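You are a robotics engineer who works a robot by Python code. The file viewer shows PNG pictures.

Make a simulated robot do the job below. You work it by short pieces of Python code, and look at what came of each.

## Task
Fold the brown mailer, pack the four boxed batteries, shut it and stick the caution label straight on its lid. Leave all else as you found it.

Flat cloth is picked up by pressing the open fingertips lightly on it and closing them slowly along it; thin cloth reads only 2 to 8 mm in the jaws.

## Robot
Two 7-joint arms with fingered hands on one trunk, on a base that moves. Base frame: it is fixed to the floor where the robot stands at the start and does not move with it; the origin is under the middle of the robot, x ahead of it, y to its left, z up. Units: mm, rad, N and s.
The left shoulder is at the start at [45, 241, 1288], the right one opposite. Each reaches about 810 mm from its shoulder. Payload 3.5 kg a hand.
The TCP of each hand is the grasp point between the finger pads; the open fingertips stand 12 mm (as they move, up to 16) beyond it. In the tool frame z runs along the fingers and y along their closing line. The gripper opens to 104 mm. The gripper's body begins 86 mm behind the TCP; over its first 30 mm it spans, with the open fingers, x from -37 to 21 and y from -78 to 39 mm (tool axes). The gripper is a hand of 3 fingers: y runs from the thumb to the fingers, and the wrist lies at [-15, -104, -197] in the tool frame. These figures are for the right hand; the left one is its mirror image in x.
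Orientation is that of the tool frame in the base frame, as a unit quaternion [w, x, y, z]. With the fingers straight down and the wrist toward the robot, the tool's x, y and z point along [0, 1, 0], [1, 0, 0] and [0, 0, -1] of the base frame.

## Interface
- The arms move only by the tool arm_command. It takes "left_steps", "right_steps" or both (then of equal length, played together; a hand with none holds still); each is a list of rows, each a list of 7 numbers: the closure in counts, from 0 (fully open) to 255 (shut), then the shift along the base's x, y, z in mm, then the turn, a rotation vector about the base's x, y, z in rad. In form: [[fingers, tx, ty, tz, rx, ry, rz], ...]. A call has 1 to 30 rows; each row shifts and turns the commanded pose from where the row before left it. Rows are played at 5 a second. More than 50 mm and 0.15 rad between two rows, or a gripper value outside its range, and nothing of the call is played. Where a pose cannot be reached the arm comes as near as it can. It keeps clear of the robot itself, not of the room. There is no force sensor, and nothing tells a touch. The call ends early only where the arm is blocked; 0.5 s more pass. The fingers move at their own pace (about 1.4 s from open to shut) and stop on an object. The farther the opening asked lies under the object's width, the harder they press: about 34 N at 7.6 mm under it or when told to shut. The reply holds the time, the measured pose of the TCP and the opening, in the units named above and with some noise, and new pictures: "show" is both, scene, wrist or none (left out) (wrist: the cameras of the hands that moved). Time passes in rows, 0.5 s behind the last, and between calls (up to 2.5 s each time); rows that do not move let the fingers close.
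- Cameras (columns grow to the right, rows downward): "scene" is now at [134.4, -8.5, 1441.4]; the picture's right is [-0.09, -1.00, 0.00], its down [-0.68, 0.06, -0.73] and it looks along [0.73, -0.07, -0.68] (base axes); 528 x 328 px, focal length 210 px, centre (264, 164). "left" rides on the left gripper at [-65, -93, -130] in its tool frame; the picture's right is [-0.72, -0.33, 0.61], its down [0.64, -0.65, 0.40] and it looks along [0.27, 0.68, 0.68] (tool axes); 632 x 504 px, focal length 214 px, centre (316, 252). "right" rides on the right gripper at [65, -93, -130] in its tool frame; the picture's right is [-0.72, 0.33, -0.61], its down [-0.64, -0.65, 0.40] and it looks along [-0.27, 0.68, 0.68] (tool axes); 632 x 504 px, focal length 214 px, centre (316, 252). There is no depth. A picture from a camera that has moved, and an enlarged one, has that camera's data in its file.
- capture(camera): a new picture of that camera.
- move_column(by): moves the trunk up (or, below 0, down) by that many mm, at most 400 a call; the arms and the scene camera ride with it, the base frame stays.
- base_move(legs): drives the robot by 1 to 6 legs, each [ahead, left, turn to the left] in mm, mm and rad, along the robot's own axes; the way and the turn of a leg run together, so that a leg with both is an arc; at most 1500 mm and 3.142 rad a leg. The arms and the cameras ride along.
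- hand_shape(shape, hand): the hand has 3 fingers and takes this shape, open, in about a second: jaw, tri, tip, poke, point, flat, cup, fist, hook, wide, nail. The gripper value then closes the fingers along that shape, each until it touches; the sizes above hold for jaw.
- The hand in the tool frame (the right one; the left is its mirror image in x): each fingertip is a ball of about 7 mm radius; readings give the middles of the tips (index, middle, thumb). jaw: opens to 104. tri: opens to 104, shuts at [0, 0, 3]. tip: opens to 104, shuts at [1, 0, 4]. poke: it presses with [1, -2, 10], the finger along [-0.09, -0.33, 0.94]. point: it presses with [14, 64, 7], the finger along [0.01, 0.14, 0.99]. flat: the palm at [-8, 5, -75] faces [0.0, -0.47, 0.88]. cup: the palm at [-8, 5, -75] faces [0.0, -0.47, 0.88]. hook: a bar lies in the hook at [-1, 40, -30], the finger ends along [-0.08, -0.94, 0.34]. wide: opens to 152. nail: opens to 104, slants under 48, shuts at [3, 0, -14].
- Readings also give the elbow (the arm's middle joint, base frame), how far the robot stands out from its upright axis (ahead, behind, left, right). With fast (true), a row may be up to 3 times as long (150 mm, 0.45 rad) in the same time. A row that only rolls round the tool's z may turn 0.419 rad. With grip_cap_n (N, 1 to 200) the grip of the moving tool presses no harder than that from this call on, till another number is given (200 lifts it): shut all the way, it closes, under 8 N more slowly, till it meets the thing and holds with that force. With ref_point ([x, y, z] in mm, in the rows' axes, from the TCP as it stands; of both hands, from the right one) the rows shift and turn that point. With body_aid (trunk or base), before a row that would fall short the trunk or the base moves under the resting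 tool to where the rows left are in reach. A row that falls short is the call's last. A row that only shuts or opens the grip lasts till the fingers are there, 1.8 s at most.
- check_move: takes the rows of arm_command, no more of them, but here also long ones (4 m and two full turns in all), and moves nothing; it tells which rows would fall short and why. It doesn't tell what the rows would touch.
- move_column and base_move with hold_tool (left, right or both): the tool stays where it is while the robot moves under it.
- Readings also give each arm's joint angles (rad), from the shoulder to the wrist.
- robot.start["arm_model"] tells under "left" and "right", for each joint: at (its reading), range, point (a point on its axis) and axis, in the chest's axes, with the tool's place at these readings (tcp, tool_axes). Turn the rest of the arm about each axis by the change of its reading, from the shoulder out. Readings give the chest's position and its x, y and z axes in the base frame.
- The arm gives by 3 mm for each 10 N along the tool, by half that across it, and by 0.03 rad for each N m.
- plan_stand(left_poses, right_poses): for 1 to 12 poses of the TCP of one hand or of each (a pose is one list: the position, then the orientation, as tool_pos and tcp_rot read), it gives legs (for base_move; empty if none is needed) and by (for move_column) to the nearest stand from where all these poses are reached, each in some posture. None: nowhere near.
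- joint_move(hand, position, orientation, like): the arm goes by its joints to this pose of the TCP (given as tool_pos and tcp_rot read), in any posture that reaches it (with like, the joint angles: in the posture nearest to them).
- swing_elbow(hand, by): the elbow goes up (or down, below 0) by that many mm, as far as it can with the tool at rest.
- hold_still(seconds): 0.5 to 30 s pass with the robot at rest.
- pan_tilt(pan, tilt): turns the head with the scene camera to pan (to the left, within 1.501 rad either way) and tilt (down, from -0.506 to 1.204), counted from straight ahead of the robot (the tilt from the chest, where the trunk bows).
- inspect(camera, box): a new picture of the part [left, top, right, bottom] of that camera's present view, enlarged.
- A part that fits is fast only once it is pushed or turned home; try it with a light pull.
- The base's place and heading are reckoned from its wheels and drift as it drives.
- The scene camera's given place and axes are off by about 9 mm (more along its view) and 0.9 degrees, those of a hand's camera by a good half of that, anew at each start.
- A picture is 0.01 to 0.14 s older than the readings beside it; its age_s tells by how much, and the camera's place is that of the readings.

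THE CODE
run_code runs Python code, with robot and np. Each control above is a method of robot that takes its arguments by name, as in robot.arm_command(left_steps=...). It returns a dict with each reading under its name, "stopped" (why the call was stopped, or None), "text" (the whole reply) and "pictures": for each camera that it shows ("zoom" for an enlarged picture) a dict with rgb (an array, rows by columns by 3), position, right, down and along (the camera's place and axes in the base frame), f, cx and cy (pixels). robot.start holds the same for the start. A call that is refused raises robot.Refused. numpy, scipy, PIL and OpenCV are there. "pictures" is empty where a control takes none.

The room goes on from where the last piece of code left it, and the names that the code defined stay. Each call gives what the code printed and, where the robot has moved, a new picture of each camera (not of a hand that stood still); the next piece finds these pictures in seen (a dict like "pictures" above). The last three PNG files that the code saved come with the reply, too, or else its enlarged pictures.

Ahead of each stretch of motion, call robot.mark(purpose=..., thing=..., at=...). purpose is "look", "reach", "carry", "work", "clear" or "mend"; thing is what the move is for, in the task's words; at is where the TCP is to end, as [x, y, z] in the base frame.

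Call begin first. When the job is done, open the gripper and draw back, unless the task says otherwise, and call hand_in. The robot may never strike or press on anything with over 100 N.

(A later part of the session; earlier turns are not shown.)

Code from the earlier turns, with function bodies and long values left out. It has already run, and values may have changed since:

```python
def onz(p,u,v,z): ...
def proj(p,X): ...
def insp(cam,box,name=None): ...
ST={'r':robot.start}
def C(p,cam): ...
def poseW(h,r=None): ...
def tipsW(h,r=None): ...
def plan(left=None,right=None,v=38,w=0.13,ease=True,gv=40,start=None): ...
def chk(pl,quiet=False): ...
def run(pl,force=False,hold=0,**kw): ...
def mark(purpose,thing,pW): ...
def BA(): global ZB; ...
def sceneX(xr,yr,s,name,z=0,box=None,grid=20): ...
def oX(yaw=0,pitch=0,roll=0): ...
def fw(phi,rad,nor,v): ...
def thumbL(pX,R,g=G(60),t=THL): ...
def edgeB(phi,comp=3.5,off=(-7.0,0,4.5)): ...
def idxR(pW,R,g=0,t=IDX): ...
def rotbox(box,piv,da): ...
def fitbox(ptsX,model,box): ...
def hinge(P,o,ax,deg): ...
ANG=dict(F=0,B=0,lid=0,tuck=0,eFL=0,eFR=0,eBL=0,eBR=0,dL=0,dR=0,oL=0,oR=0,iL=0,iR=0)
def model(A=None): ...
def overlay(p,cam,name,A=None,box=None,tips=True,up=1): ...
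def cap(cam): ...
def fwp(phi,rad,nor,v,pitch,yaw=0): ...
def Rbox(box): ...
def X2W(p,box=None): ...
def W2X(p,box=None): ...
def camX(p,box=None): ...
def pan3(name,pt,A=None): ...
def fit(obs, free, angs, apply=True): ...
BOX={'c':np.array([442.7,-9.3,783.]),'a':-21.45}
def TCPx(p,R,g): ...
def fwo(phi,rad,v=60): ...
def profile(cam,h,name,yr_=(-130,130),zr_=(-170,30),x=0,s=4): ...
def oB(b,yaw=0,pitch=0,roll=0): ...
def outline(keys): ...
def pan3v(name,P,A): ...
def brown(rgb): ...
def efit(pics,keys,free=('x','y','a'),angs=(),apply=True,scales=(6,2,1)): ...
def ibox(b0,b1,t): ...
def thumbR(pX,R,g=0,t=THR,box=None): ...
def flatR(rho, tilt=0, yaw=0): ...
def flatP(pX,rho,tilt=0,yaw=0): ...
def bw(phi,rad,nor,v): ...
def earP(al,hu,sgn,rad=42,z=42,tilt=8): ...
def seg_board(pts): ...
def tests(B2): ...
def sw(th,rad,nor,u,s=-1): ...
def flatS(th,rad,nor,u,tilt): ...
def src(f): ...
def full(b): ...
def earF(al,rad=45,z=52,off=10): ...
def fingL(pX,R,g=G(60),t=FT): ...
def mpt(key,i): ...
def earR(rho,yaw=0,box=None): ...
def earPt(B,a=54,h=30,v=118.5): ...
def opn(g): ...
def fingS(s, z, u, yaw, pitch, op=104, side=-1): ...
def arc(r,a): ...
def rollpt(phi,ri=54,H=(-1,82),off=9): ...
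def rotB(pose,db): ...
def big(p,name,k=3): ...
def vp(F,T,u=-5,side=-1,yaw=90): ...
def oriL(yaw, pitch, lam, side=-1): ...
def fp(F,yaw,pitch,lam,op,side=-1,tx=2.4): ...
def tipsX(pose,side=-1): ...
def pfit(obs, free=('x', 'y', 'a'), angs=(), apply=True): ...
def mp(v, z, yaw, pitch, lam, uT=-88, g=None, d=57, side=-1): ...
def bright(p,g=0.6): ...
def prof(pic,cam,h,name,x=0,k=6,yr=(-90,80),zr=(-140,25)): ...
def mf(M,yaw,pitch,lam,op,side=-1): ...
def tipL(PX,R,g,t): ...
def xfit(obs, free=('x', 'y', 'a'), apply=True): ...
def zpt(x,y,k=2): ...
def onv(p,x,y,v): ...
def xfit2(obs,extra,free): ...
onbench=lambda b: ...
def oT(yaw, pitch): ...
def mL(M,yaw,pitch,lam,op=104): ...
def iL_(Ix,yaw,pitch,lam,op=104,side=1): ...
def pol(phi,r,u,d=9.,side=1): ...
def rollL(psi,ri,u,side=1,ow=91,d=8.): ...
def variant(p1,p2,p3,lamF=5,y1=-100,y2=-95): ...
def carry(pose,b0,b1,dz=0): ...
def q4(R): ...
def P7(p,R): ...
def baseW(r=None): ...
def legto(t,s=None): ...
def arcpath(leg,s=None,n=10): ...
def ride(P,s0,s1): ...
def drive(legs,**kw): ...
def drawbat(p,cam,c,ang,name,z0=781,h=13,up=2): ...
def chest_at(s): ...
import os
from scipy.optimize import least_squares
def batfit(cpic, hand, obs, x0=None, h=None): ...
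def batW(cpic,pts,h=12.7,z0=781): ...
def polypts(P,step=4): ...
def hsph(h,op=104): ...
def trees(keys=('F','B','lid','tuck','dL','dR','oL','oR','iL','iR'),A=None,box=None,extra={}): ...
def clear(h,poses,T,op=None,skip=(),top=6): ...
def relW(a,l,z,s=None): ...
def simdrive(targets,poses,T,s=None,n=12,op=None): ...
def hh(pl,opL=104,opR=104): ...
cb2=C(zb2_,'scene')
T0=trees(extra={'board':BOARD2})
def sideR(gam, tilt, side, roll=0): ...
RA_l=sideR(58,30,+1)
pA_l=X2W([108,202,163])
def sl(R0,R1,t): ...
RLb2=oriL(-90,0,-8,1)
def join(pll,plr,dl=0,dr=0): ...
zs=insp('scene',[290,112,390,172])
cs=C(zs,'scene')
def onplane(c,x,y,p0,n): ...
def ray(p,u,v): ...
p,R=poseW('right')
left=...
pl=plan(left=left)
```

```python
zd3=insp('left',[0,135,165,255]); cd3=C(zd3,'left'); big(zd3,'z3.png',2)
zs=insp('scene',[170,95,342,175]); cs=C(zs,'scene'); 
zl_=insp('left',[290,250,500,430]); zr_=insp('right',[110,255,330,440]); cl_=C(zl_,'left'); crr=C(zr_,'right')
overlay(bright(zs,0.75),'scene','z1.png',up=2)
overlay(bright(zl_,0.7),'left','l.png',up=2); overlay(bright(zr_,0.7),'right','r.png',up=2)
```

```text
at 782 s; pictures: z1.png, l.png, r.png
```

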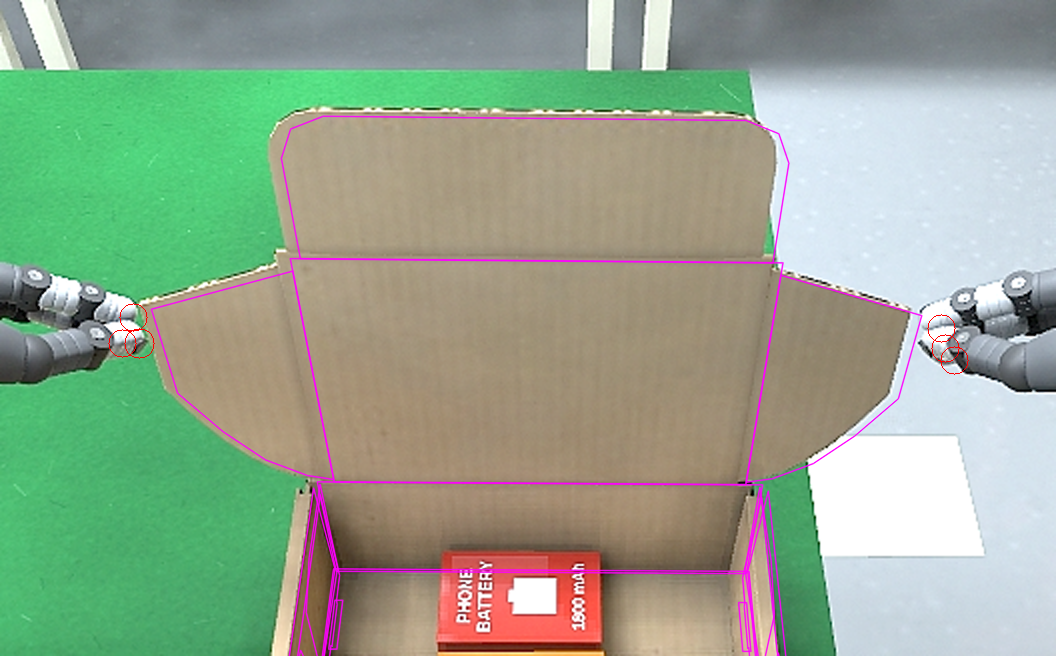

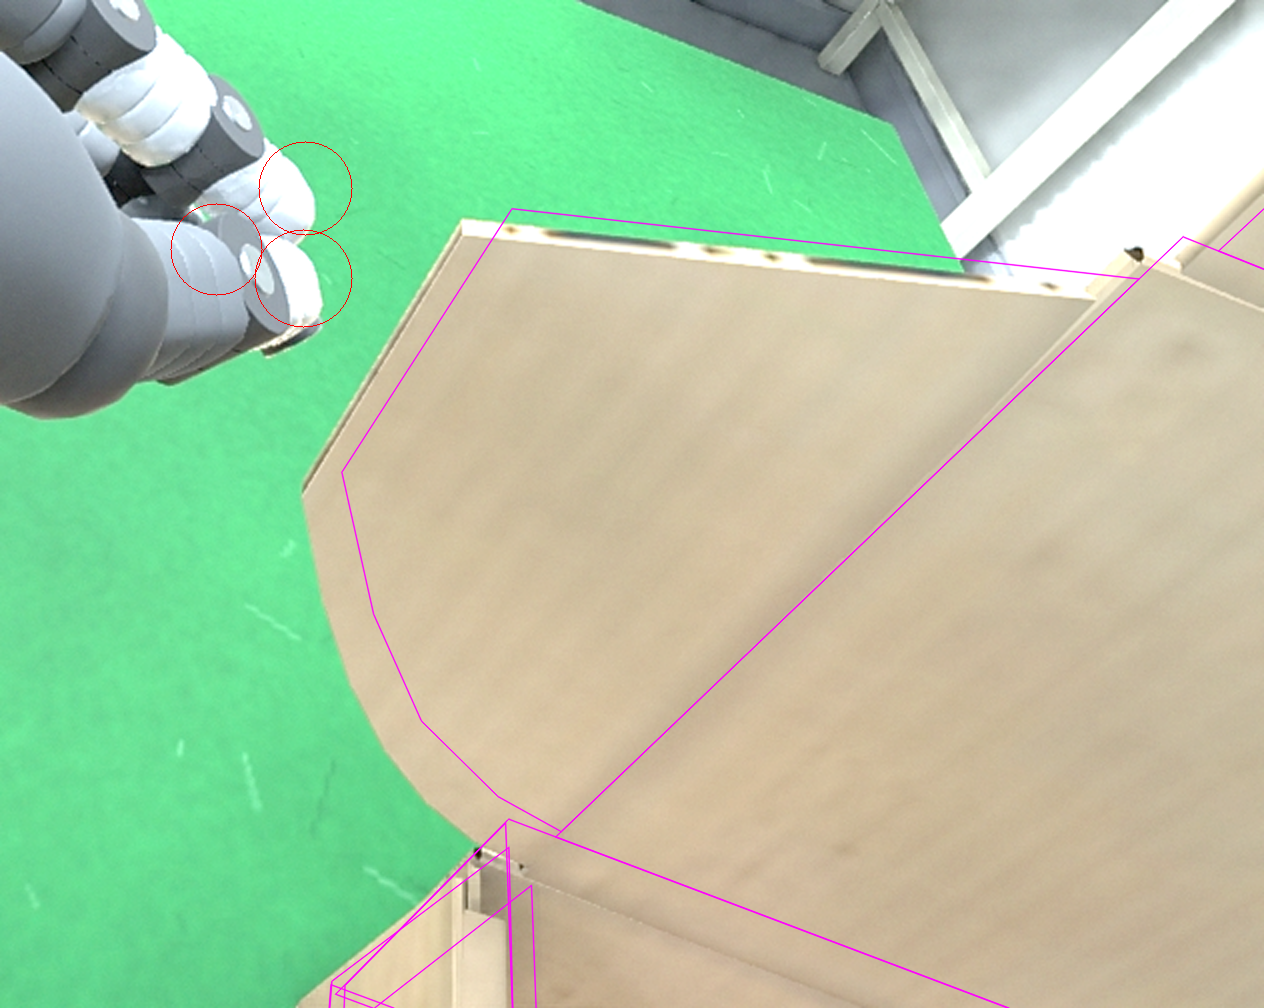

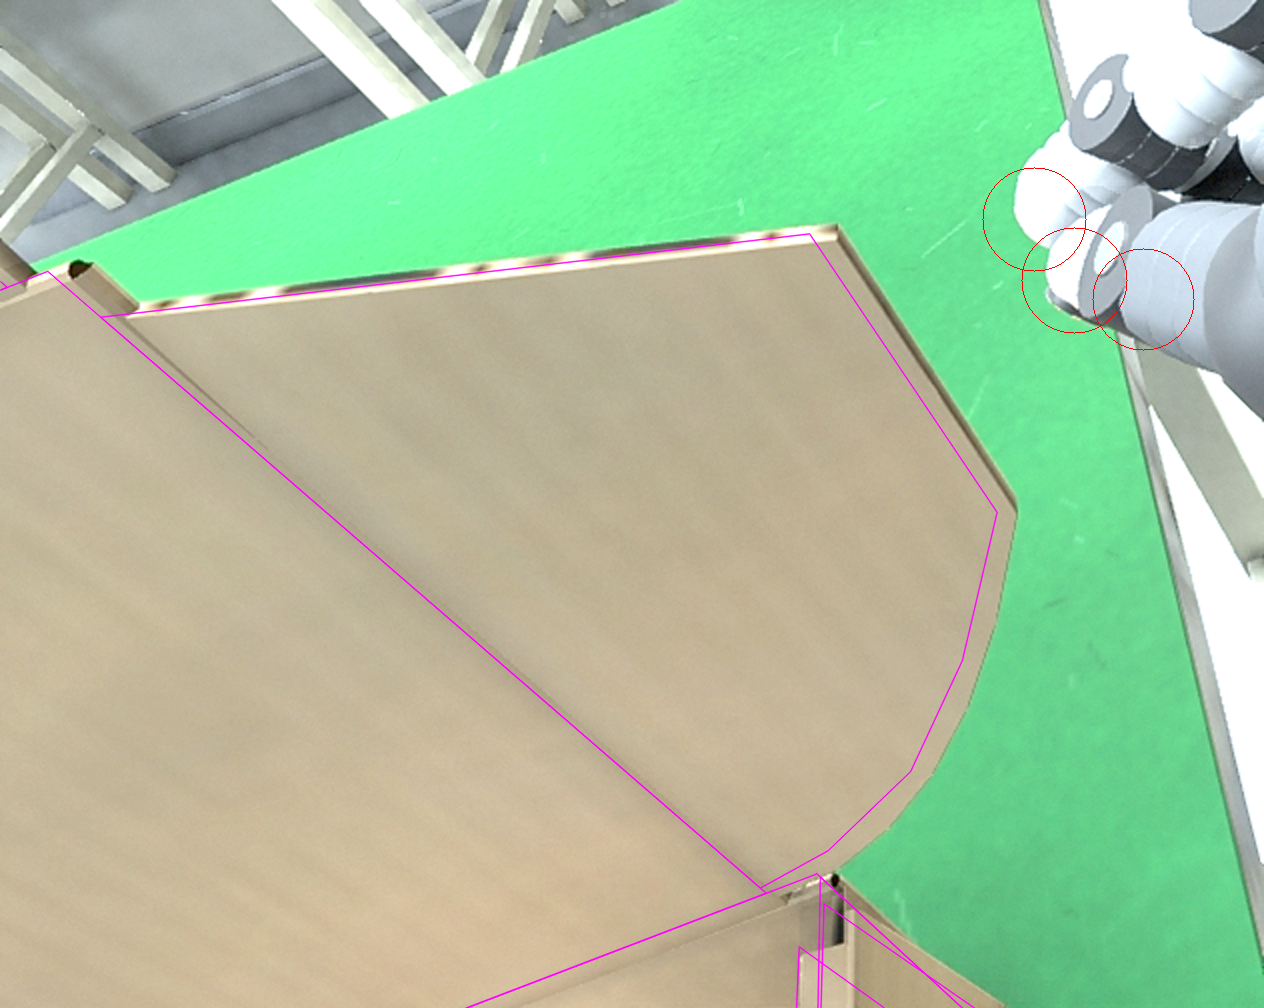

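View z3.png

```text
The path z3.png is not an absolute path, it should start with `/`. Maybe you meant /z3.png?
```

```python
BOX['c']=np.array([450.,-91.,783.])
RA_r=sideR(58,30,-1); RA_l=sideR(58,30,+1)
def lidframe(th=84.5,H=(83.8,76.2)):
    t=np.radians(th); return np.array([H[0],0,H[1]]),np.array([np.cos(t),0,np.sin(t)]),np.array([np.sin(t),0,-np.cos(t)])
TIPS={-1:[np.array([6.5,4,4.]),np.array([-11,4.5,3.5]),np.array([0.5,-7,3.5])],+1:[np.array([-6.5,4,4.]),np.array([11,4.5,3.5]),np.array([-0.5,-7,3.5])]}
def flappose(phi,side,th=84.5,s=88,gam=None):
    H0,es,no=lidframe(th); ev=np.array([0,side,0.]); f=np.radians(phi)
    e=-np.sin(f)*no+np.cos(f)*ev; n=np.cos(f)*no+np.sin(f)*ev
    c=H0+s*es+109.5*ev
    if gam is None: gam=58+12*np.clip((phi-57)/75,0,1)
    R=sideR(gam,30,side); RX=Rbox(BOX).inv()*R
    if phi<=57:
        a=np.radians(33); t=np.cos(a)*no-np.sin(a)*ev; m=-np.sin(a)*no-np.cos(a)*ev
        tip=c+68.5*e+3*n+12*t-8*m
        tcp=tip-RX.apply(TIPS[side][2])
    else:
        k=(phi-57)/75
        tip=c+(56.5-5*k)*e+(11-1.5*min(1,k*3))*n
        tcp=tip-RX.apply(TIPS[side][2])
        dmin=min(np.dot(tcp+RX.apply(q)-c,n) for q in TIPS[side][:2])
        if dmin<9.5: tcp=tcp+(9.5-dmin)*n
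    return X2W(tcp),R,255
phis=[0,12,25,38,50,62,75]; phis2=[88,100,112,124,136]
for f in phis+phis2: print(f,W2X(flappose(f,-1)[0]).round(1))
plA=plan(left=[flappose(f,1) for f in phis+phis2],right=[flappose(f,-1) for f in phis+phis2],v=18)
print(len(plA['left']),hh(plA,0,0)); chk(plA)
print(os.getcwd())
```

```text
0 [ 113.8 -184.7  163.4]
12 [  99.5 -183.8  164.8]
25 [  84.7 -179.5  166.2]
38 [  71.2 -172.   167.5]
50 [  60.5 -162.5  168.6]
62 [  52.2 -151.7  169.4]
75 [  46.1 -139.7  170. ]
88 [  43.2 -127.   170.3]
100 [  42.9 -115.8  170.3]
112 [  44.  -107.1  170.3]
124 [ 46.3 -98.4 170. ]
136 [ 50.1 -90.  169.7]
10 (155.4, 9, 'tipT', 'tipT')
check: every row is in reach
left fingertips at the last pose, as now bent (base frame): [[663.0, -466.0, 957.0], [658.0, -458.0, 943.0], [651.0, -469.0, 952.0]]
right fingertips at the last pose, as now bent (base frame): [[697.0, -630.0, 958.0], [695.0, -641.0, 942.0], [691.0, -635.0, 952.0]]
/workdir/runs/start0
at 782 s; pictures: scene
```

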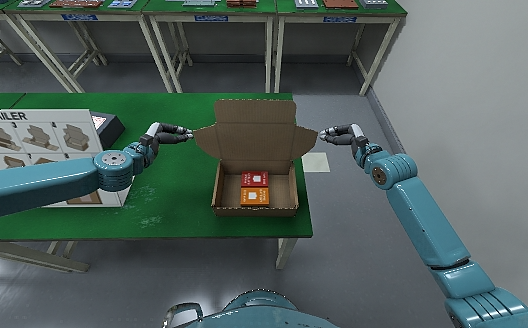

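```python
pl=plan(left=[flappose(f,1) for f in phis],right=[flappose(f,-1) for f in phis],v=12)
print(len(pl['left']))
mark('work','dust flaps of the mailer',flappose(136,-1)[0])
run(pl,grip_cap_n=15)
ANG['dL']=75; ANG['dR']=75
zs=insp('scene',[170,85,342,225]); overlay(bright(zs,0.75),'scene','z1.png',up=2)
```

```text
10
left p [497.5  48.4 955. ] ypr [ 29.1  -0.3 -60.1] err [ 0.6 -0.   2. ] rot err [-0.1  0.1 -0. ] open 0.0 tips [[-6.6, 3.0, 4.2], [11.2, 2.7, 3.3], [1.5, -0.5, 2.0]] q [ 1.08  0.98 -1.7   1.98  2.74  0.73 -0.18] elbow [ 197.  372. 1162.]
right p [ 495.7 -232.6  951.7] ypr [-29.3   0.   60. ] err [ 0.3 -1.7 -1.3] rot err [ 0. -0.  0.] open 0.0 tips [[5.4, 2.4, 4.6], [-10.4, 2.6, 4.0], [-2.2, 0.3, 0.7]] q [ 0.08  0.33 -0.29  1.98  0.25 -0.7   1.32] elbow [  61. -434.  984.]
at 786 s; pictures: scene, right, left, z1.png
```

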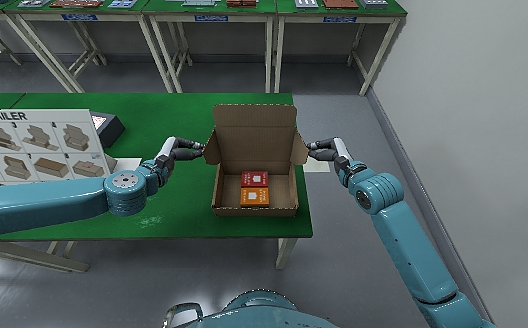

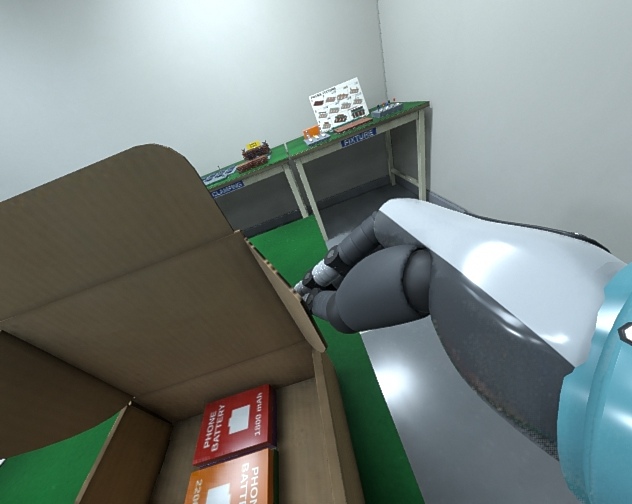

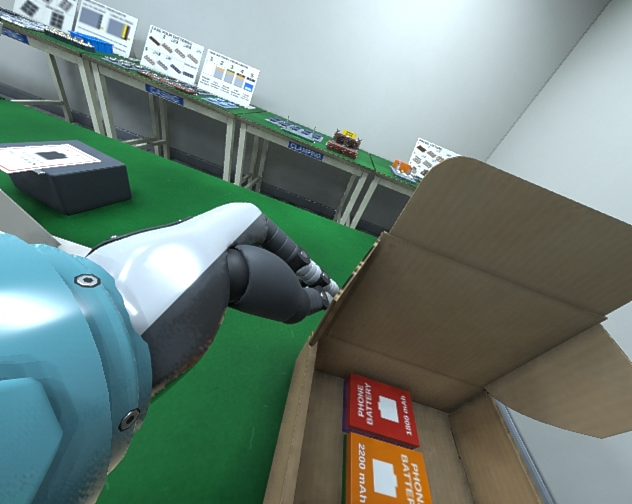

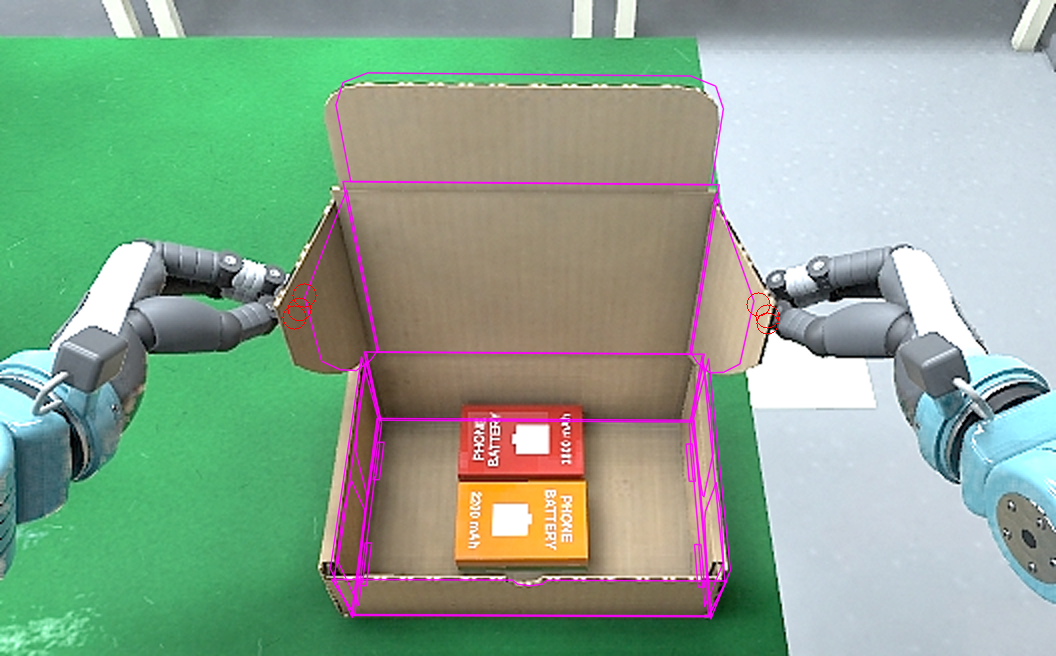

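View /workdir/runs/start0/z3.png

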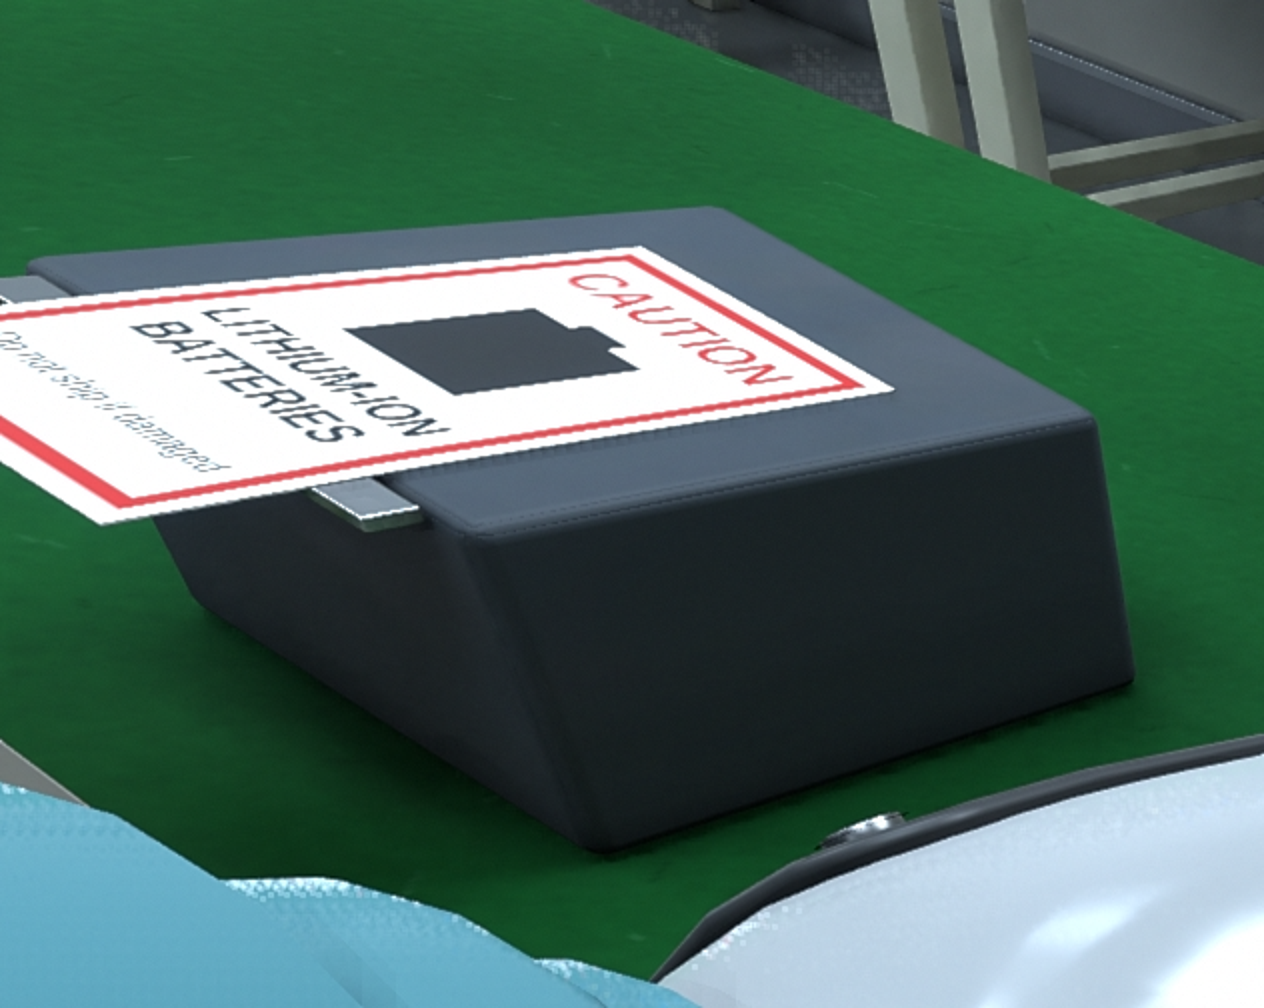

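```python
SB=np.array([1.5,3.5,0])   # scene camera sees things shifted by this
def afit(obs,angs,box=(),apply=False):
    A0=dict(ANG); B0=dict(BOX)
    def mk(x):
        A=dict(A0); B=dict(B0); B['c']=B0['c'].copy()
        for k,v in zip(angs,x): 
            for kk in k.split('+'): A[kk]=v
        for k,v in zip(box,x[len(angs):]):
            if k=='u': B['c'][0]=v
            elif k=='v': B['c'][1]=v
            else: B[k]=v
        return A,B
    def res(x):
        A,B=mk(x); M=model(A); r=[]
        for c,bias,(a,b),key,idx in obs:
            P=X2W(np.asarray(M[key])[idx],B)+bias; u=proj(c,P); t=zpt(a,b); dist=np.linalg.norm(P-c['position'])
            r+=[(u[0]-t[0])*dist/c['f'],(u[1]-t[1])*dist/c['f']]
        return r
    x0=[A0[k.split('+')[0]] for k in angs]+[B0['c'][0] if k=='u' else B0['c'][1] if k=='v' else B0[k] for k in box]
    s=least_squares(res,x0); A,B=mk(s.x)
    print(dict(zip(list(angs)+list(box),s.x.round(1))),'res',np.round(s.fun,1))
    if apply: ANG.update(A); BOX.update(B)
cs=C(zs,'scene')
afit([(cs,SB,(275,308),'dL',5),(cs,SB,(293,365),'dL',4),(cs,SB,(777,305),'dR',5),(cs,SB,(761,368),'dR',4),(cs,SB,(332,190),'lid',2),(cs,SB,(718,193),'lid',1)],['dL','dR','lid'],apply=True)
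for h,side in (('left',1),('right',-1)):
    H0,es,no=lidframe(ANG['B']+ANG['lid']); f=np.radians(ANG['dL' if side>0 else 'dR']); ev=np.array([0,side,0.])
    e=-np.sin(f)*no+np.cos(f)*ev; n=np.cos(f)*no+np.sin(f)*ev
    print(h,[(round(float(np.dot(W2X(q)-H0-109.5*ev,e)),1),round(float(np.dot(W2X(q)-H0-109.5*ev,n)),1)) for q in tipsW(h)])
```

```text
{'dL': np.float64(62.8), 'dR': np.float64(59.2), 'lid': np.float64(4.4)} res [-0.3 -1.   1.1 -0.9 -0.2  1.3 -0.5 -2.5  1.2  1.4 -2.2  1.6]
left [(40.9, 7.7), (48.9, 12.9), (47.7, 8.2)]
right [(42.9, 6.1), (49.9, 10.6), (50.1, 7.9)]
at 786 s; pictures: none, as the robot has not moved
```

```python
def flappose2(phi,side,th=88,s=89,d=42,gam=None):
    H0,es,no=lidframe(th); ev=np.array([0,side,0.]); f=np.radians(phi)
    e=-np.sin(f)*no+np.cos(f)*ev; n=np.cos(f)*no+np.sin(f)*ev
    c=H0+s*es+109.5*ev
    if gam is None: gam=61+7*np.clip((phi-61)/75,0,1)
    R=sideR(gam,30,side); RX=Rbox(BOX).inv()*R
    T=[np.array(t) for t in ST['r'][('left' if side>0 else 'right')+'_fingertips']]
    tcp=c+d*e+7.5*n-RX.apply(T[0])
    dmin=min(np.dot(tcp+RX.apply(q)-c,n) for q in T)
    tcp=tcp+(7.5-dmin)*n
    return X2W(tcp),R,255
ph=[75,90,105,120,135]
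for f in ph: print(f,W2X(flappose2(f,-1)[0]).round(1),W2X(flappose2(f,1)[0]).round(1))
print(W2X(poseW('right')[0]))
pl=plan(left=[flappose2(f,1) for f in ph],right=[flappose2(f,-1) for f in ph],v=10)
if chk(pl,quiet=True):
    run(pl,grip_cap_n=15)
    ANG['dL']=135; ANG['dR']=135
    zs=insp('scene',[170,85,342,225]); overlay(bright(zs,0.75),'scene','z1.png',up=2)
```

```text
75 [  43.1 -132.4  164.1] [ 42.4 132.4 162.9]
90 [  39.8 -121.9  164.2] [ 39.2 121.9 163. ]
105 [  39.4 -110.9  164.3] [ 38.8 110.9 163. ]
120 [  41.9 -100.2  164.2] [ 41.3 100.2 162.9]
135 [ 47.2 -90.4 164. ] [ 46.5  90.4 162.8]
[  46.452 -141.383  168.7  ]
left p [497.1  -2.2 947. ] ypr [ 22.1  -0.4 -60. ] err [ 0.1 -1.3  1.2] rot err [-0.1  0.2 -0.1] open 0.0 tips [[-5.5, 1.9, 3.6], [11.3, 3.8, 4.1], [3.0, -2.0, 1.5]] q [ 1.09  0.87 -1.72  1.91  2.74  0.65 -0.21] elbow [ 216.  350. 1154.]
right p [ 495.9 -181.   946.2] ypr [-22.5  -0.2  59.8] err [-0.8  0.7 -0.8] rot err [-0.1  0.2  0.1] open 0.0 tips [[8.1, 1.1, 3.4], [-11.7, 4.3, 3.9], [-2.9, 0.6, 0.1]] q [ 0.16  0.31 -0.4   1.91  0.31 -0.69  1.26] elbow [  85. -427.  983.]
at 792 s; pictures: scene, right, left, z1.png
```

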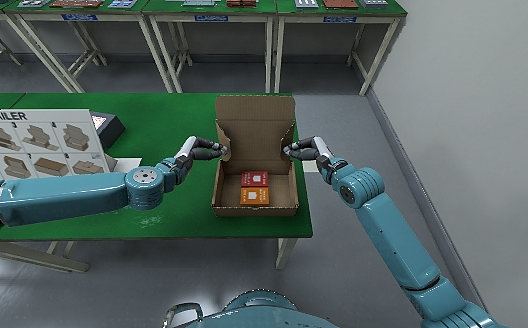

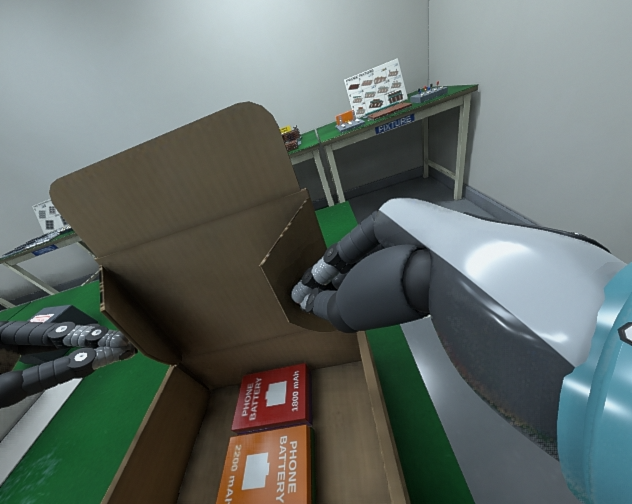

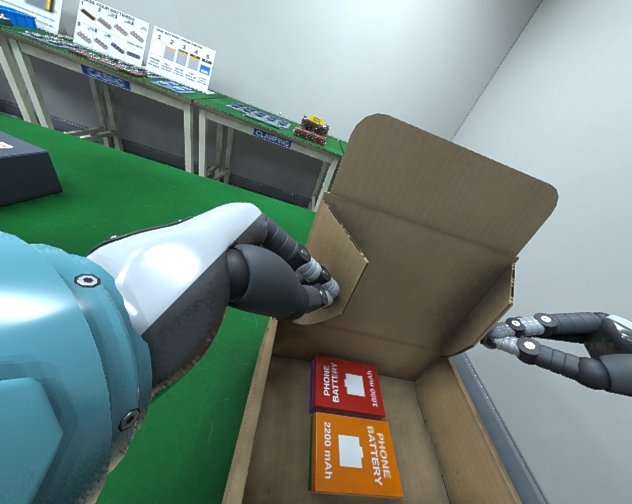

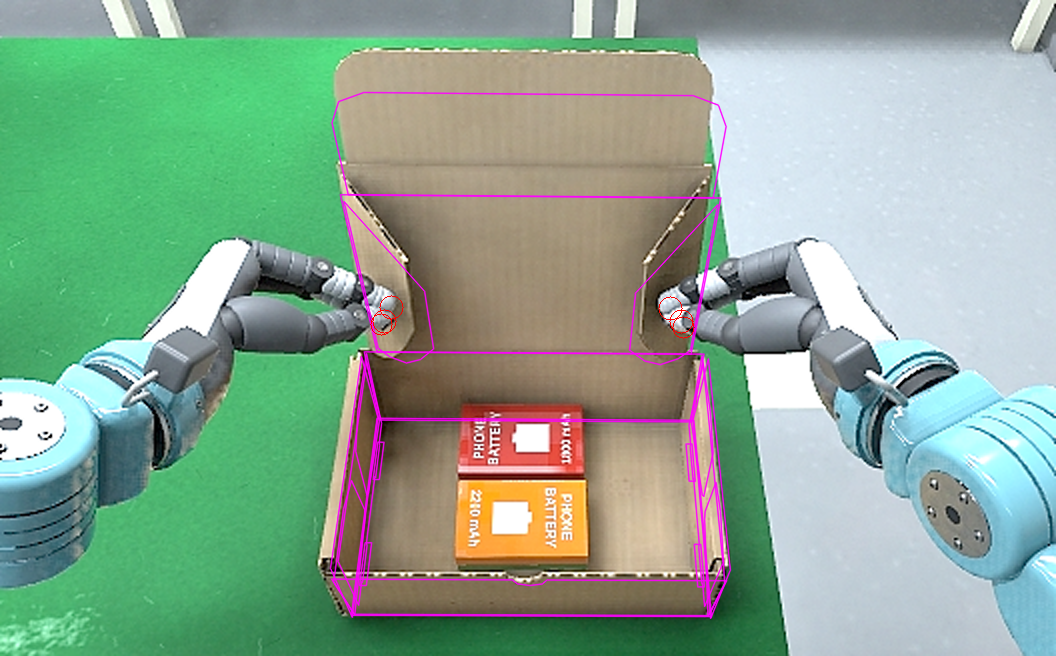

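```python
cs=C(zs,'scene'); cw=C(seen['left'],'left'); cw2=C(seen['right'],'right')
Z=np.zeros(3)
afit([(cs,SB,(407,261),'dL',5),(cs,SB,(413,330),'dL',4),(cs,SB,(645,262),'dR',5),(cs,SB,(641,333),'dR',4),(cs,SB,(338,163),'lid',2),(cs,SB,(711,166),'lid',1),(cw,Z,(2*369,2*262),'dL',5),(cw2,Z,(2*260,2*264),'dR',5),(cw2,Z,(2*289,2*321),'dR',4)],['dL','dR','lid'],apply=True)
def tipflap():
  for h,side in (('left',1),('right',-1)):
    H0,es,no=lidframe(ANG['B']+ANG['lid']); f=np.radians(ANG['dL' if side>0 else 'dR']); ev=np.array([0,side,0.])
    e=-np.sin(f)*no+np.cos(f)*ev; n=np.cos(f)*no+np.sin(f)*ev
    print(h,[(round(float(np.dot(W2X(q)-H0-109.5*ev,e)),1),round(float(np.dot(W2X(q)-H0-109.5*ev,n)),1),round(float(np.dot(W2X(q)-H0,es)),1)) for q in tipsW(h)])
tipflap()
```

```text
{'dL': np.float64(125.3), 'dR': np.float64(123.3), 'lid': np.float64(-6.0)} res [-1.9 -0.5 -0.3  0.6  1.5  0.8  0.3  0.7  1.9  0.3 -0.9  0.4  2.9 -3.8 -1.6  0.6 -2.   1.7]
left [(55.7, 8.6, 82.4), (49.7, 14.3, 67.6), (57.1, 14.7, 75.0)]
right [(57.2, 6.6, 83.8), (49.3, 13.4, 66.6), (54.7, 14.0, 75.3)]
at 792 s; pictures: none, as the robot has not moved
```

```python
wp=lambda side:[flappose2(131,side,th=76,s=83,d=54,gam=67),flappose2(139,side,th=74,s=83,d=54,gam=67)]
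for a in wp(1)+wp(-1): print(W2X(a[0]).round(1))
pl=plan(left=wp(1),right=wp(-1),v=8)
if chk(pl,quiet=True):
    run(pl,grip_cap_n=15)
    zs=insp('scene',[170,85,342,225]); big(bright(zs,0.75),'z1.png',2)
```

```text
[ 55.5  84.4 164.8]
[ 63.1  78.3 164.3]
[ 55.8 -85.7 162.5]
[ 63.4 -79.7 162. ]
left p [512.8 -13.9 948.9] ypr [ 22.7  -0.2 -60.2] err [-0.7 -0.9  1.6] rot err [-0.2  0.  -0.2] open 0.0 tips [[-5.5, 1.9, 3.6], [12.3, 4.6, 4.9], [3.4, -1.1, 1.8]] q [ 1.11  0.81 -1.71  1.86  2.79  0.66 -0.23] elbow [ 228.  338. 1149.]
right p [ 512.1 -170.4  944.4] ypr [-23.3  -0.2  60. ] err [-0.9  0.6 -0.6] rot err [0.  0.1 0.2] open 0.0 tips [[5.0, -2.0, 3.5], [-11.0, 5.1, 5.2], [-4.3, -0.7, 1.6]] q [ 0.21  0.27 -0.42  1.84  0.27 -0.68  1.28] elbow [  98. -413.  984.]
at 797 s; pictures: scene, right, left, z1.png
```

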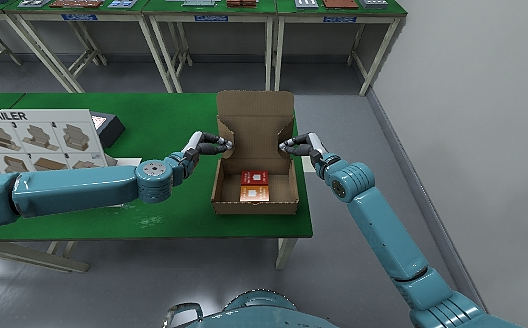

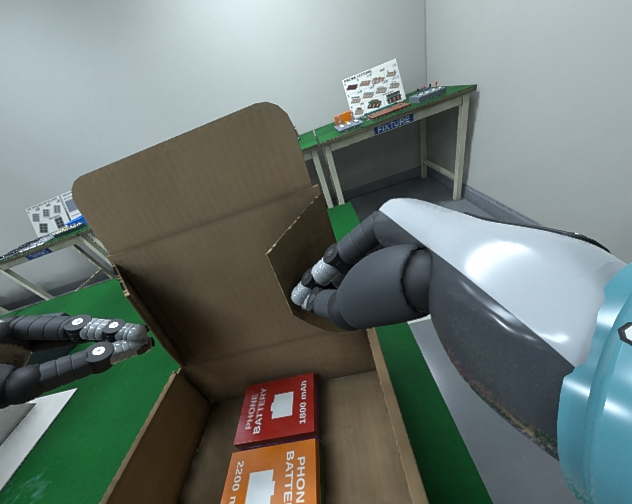

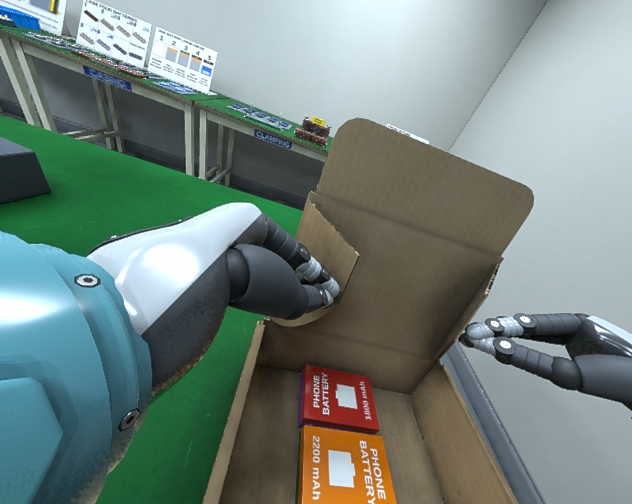

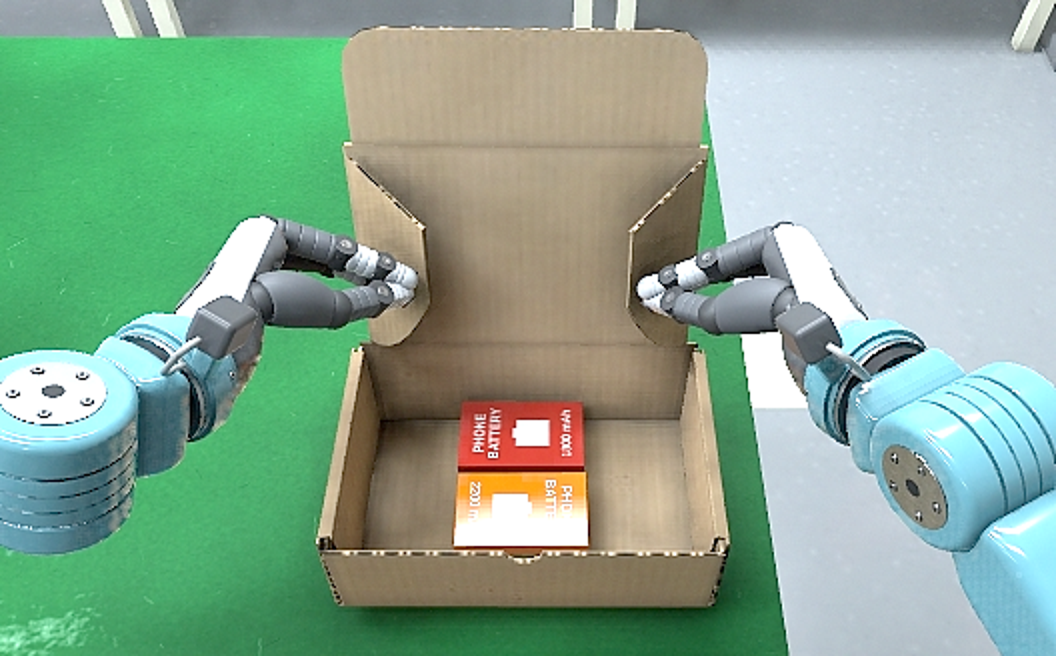

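```python
def afit(obs,angs,box=(),apply=False):
    A0=dict(ANG); B0=dict(BOX); ix={'u':0,'v':1,'z':2}
    def mk(x):
        A=dict(A0); B=dict(B0); B['c']=B0['c'].copy()
        for k,v in zip(angs,x): 
            for kk in k.split('+'): A[kk]=v
        for k,v in zip(box,x[len(angs):]):
            if k in ix: B['c'][ix[k]]=v
            else: B[k]=v
        return A,B
    def res(x):
        A,B=mk(x); M=model(A); r=[]
        for c,bias,(a,b),key,idx in obs:
            P=X2W(np.asarray(M[key])[idx] if isinstance(key,str) else np.array(idx,float),B)+bias; u=proj(c,P); t=zpt(a,b); dist=np.linalg.norm(P-c['position'])
            r+=[(u[0]-t[0])*dist/c['f'],(u[1]-t[1])*dist/c['f']]
        return r
    x0=[A0[k.split('+')[0]] for k in angs]+[B0['c'][ix[k]] if k in ix else B0[k] for k in box]
    s=least_squares(res,x0); A,B=mk(s.x)
    print({k:round(float(v),1) for k,v in zip(list(angs)+list(box),s.x)},'res',np.round(s.fun,1))
    if apply: ANG.update(A); BOX.update(B)
    return A,B
cs=C(zs,'scene'); cw=C(seen['left'],'left'); cw2=C(seen['right'],'right')
A_,B_=afit([(cs,SB,(425,229),'dL',5),(cs,SB,(430,300),'dL',4),(cs,SB,(631,232),'dR',5),(cs,SB,(628,305),'dR',4),(cs,SB,(344,145),'lid',2),(cs,SB,(708,147),'lid',1),(cw,Z,(2*359,2*254),'dL',5),(cw2,Z,(2*266,2*254),'dR',5),(cw2,Z,(2*294,2*314),'dR',4),
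 (cs,SB,(323,552),'F',7),(cs,SB,(724,555),'F',1),(cs,SB,(380,419),None,[77.5,113,0]),(cs,SB,(681,420),None,[77.5,-113,0]),(cs,SB,(340,604),None,[-78.5,121,-2]),(cs,SB,(714,606),None,[-78.5,-121,-2])],['dL','dR','lid'],['u','z','ry'])
```

```text
{'dL': 133.9, 'dR': 130.9, 'lid': -6.2, 'u': 451.0, 'z': 788.0, 'ry': 6.6} res [-1.5 -1.7 -0.6  1.7  1.  -1.2  0.1  0.8  3.4  0.2 -2.5  0.9  3.3 -3.5  0.   2.2 -2.3  2.8  0.3 -0.9 -1.2 -1.6  1.6 -0.5 -1.5  0.1  0.9  0.9 -3.1  0.5]
at 797 s; pictures: none, as the robot has not moved
```

```python
wp=lambda side:[flappose2(126,side,th=80,s=83,d=54,gam=67),flappose2(110,side,th=84.5,s=83,d=52,gam=66),flappose2(88,side,th=84.5,s=83,d=50,gam=64),flappose2(60,side,th=84.5,s=85,d=52,gam=62)]
for a in wp(1): print(W2X(a[0]).round(1))
pl=plan(left=wp(1),right=wp(-1),v=14)
if chk(pl,quiet=True):
    mark('clear','dust flaps of the mailer',wp(-1)[-1][0])
    run(pl,hold=2,grip_cap_n=15)
    zs=insp('scene',[170,85,342,225]); big(bright(zs,0.75),'z1.png',2)
```

```text
[ 46.8  88.5 163.3]
[ 36.4 103.4 160.8]
[ 38.  123.2 160.6]
[ 46.4 146.3 161.8]
left p [497.1  53.5 945.4] ypr [ 27.8  -0.1 -60.1] err [-0.1 -1.5  0.6] rot err [-0.2 -0.  -0. ] open 0.0 tips [[-6.2, 1.2, 2.4], [11.9, 5.6, 5.9], [3.9, 0.0, 0.7]] q [ 1.04  0.99 -1.68  1.94  2.69  0.66 -0.15] elbow [ 188.  375. 1157.]
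right p [ 498.3 -239.7  945.7] ypr [-28.5  -0.3  60. ] err [-0.9 -0.6  0.5] rot err [0.1 0.1 0.1] open 0.0 tips [[6.1, -1.7, 2.1], [-10.7, 6.4, 5.3], [-4.3, 1.7, 0.8]] q [ 0.09  0.37 -0.3   1.94  0.31 -0.66  1.31] elbow [  64. -447.  990.]
at 804 s; pictures: scene, right, left, z1.png
```

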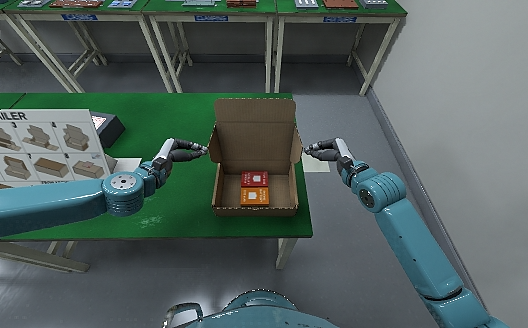

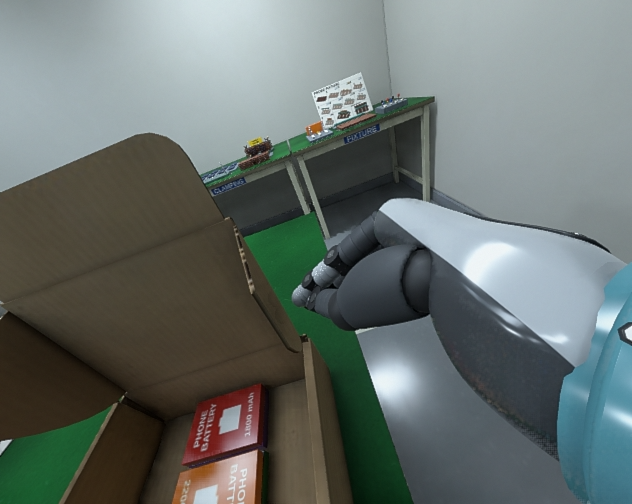

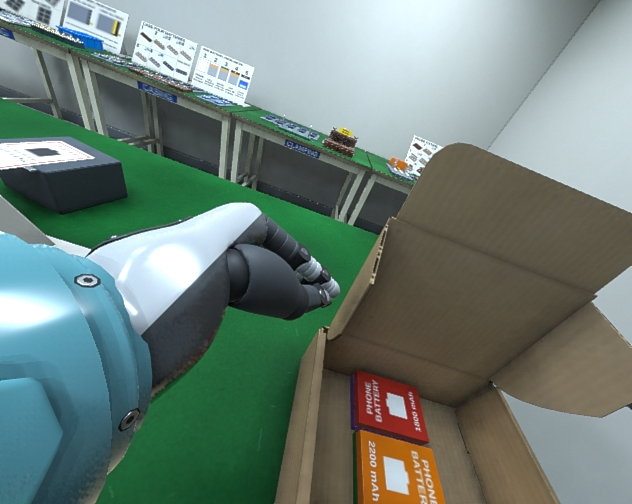

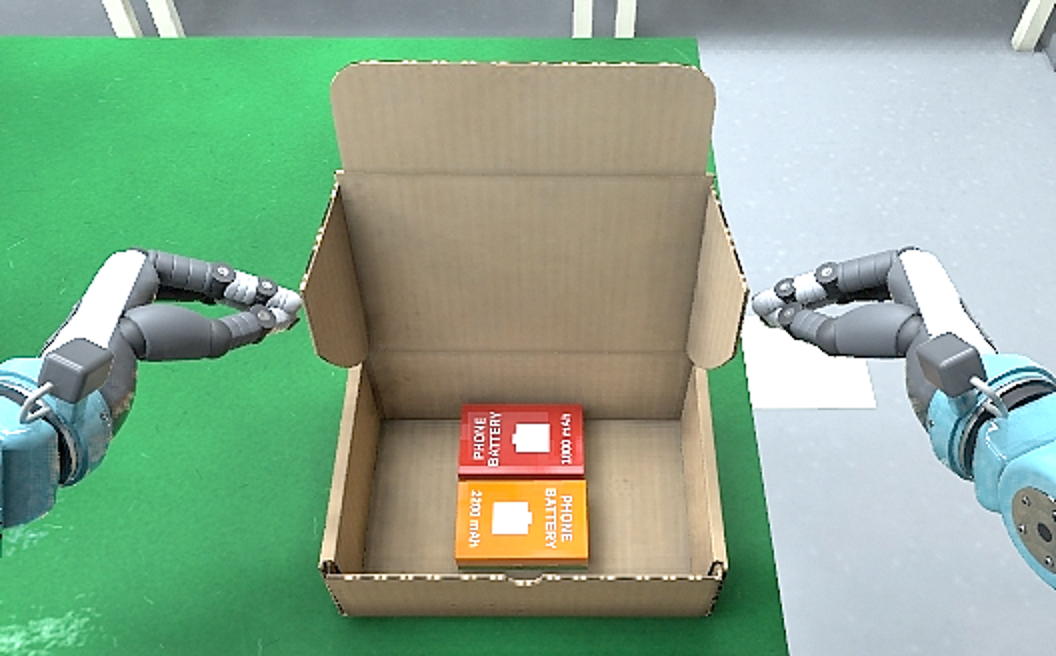

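```python
cs=C(zs,'scene'); cw=C(seen['left'],'left'); cw2=C(seen['right'],'right')
ANG.update(dL=76,dR=74,lid=0)
A_,B_=afit([(cs,SB,(302,290),'dL',5),(cs,SB,(317,354),'dL',4),(cs,SB,(747,291),'dR',5),(cs,SB,(735,358),'dR',4),(cs,SB,(336,173),'lid',2),(cs,SB,(715,175),'lid',1),
 (cs,SB,(323,576),'F',7),(cs,SB,(722,579),'F',1),(cs,SB,(380,419),None,[77.5,113,0]),(cs,SB,(681,420),None,[77.5,-113,0]),(cs,SB,(341,613),None,[-78.5,121,-2]),(cs,SB,(714,615),None,[-78.5,-121,-2])],['dL','dR','lid'],['u','v','a'],apply=True)
zr_=insp('right',[270,305,340,375]); big(bright(zr_,0.6),'r.png',2)
zl_=insp('left',[295,295,365,365]); big(bright(zl_,0.6),'l.png',2)
```

```text
{'dL': 76.0, 'dR': 74.9, 'lid': -1.9, 'u': 449.7, 'v': -91.3, 'a': -0.3} res [-0.4 -0.9  0.6  0.3  0.3  0.1 -0.4 -0.8  1.5  0.8 -1.7  1.5  1.9  0.7 -0.7 -0.3  1.2 -1.8 -0.8 -1.3  2.9  2.  -4.5  1.4]
at 807 s; pictures: r.png, l.png
```

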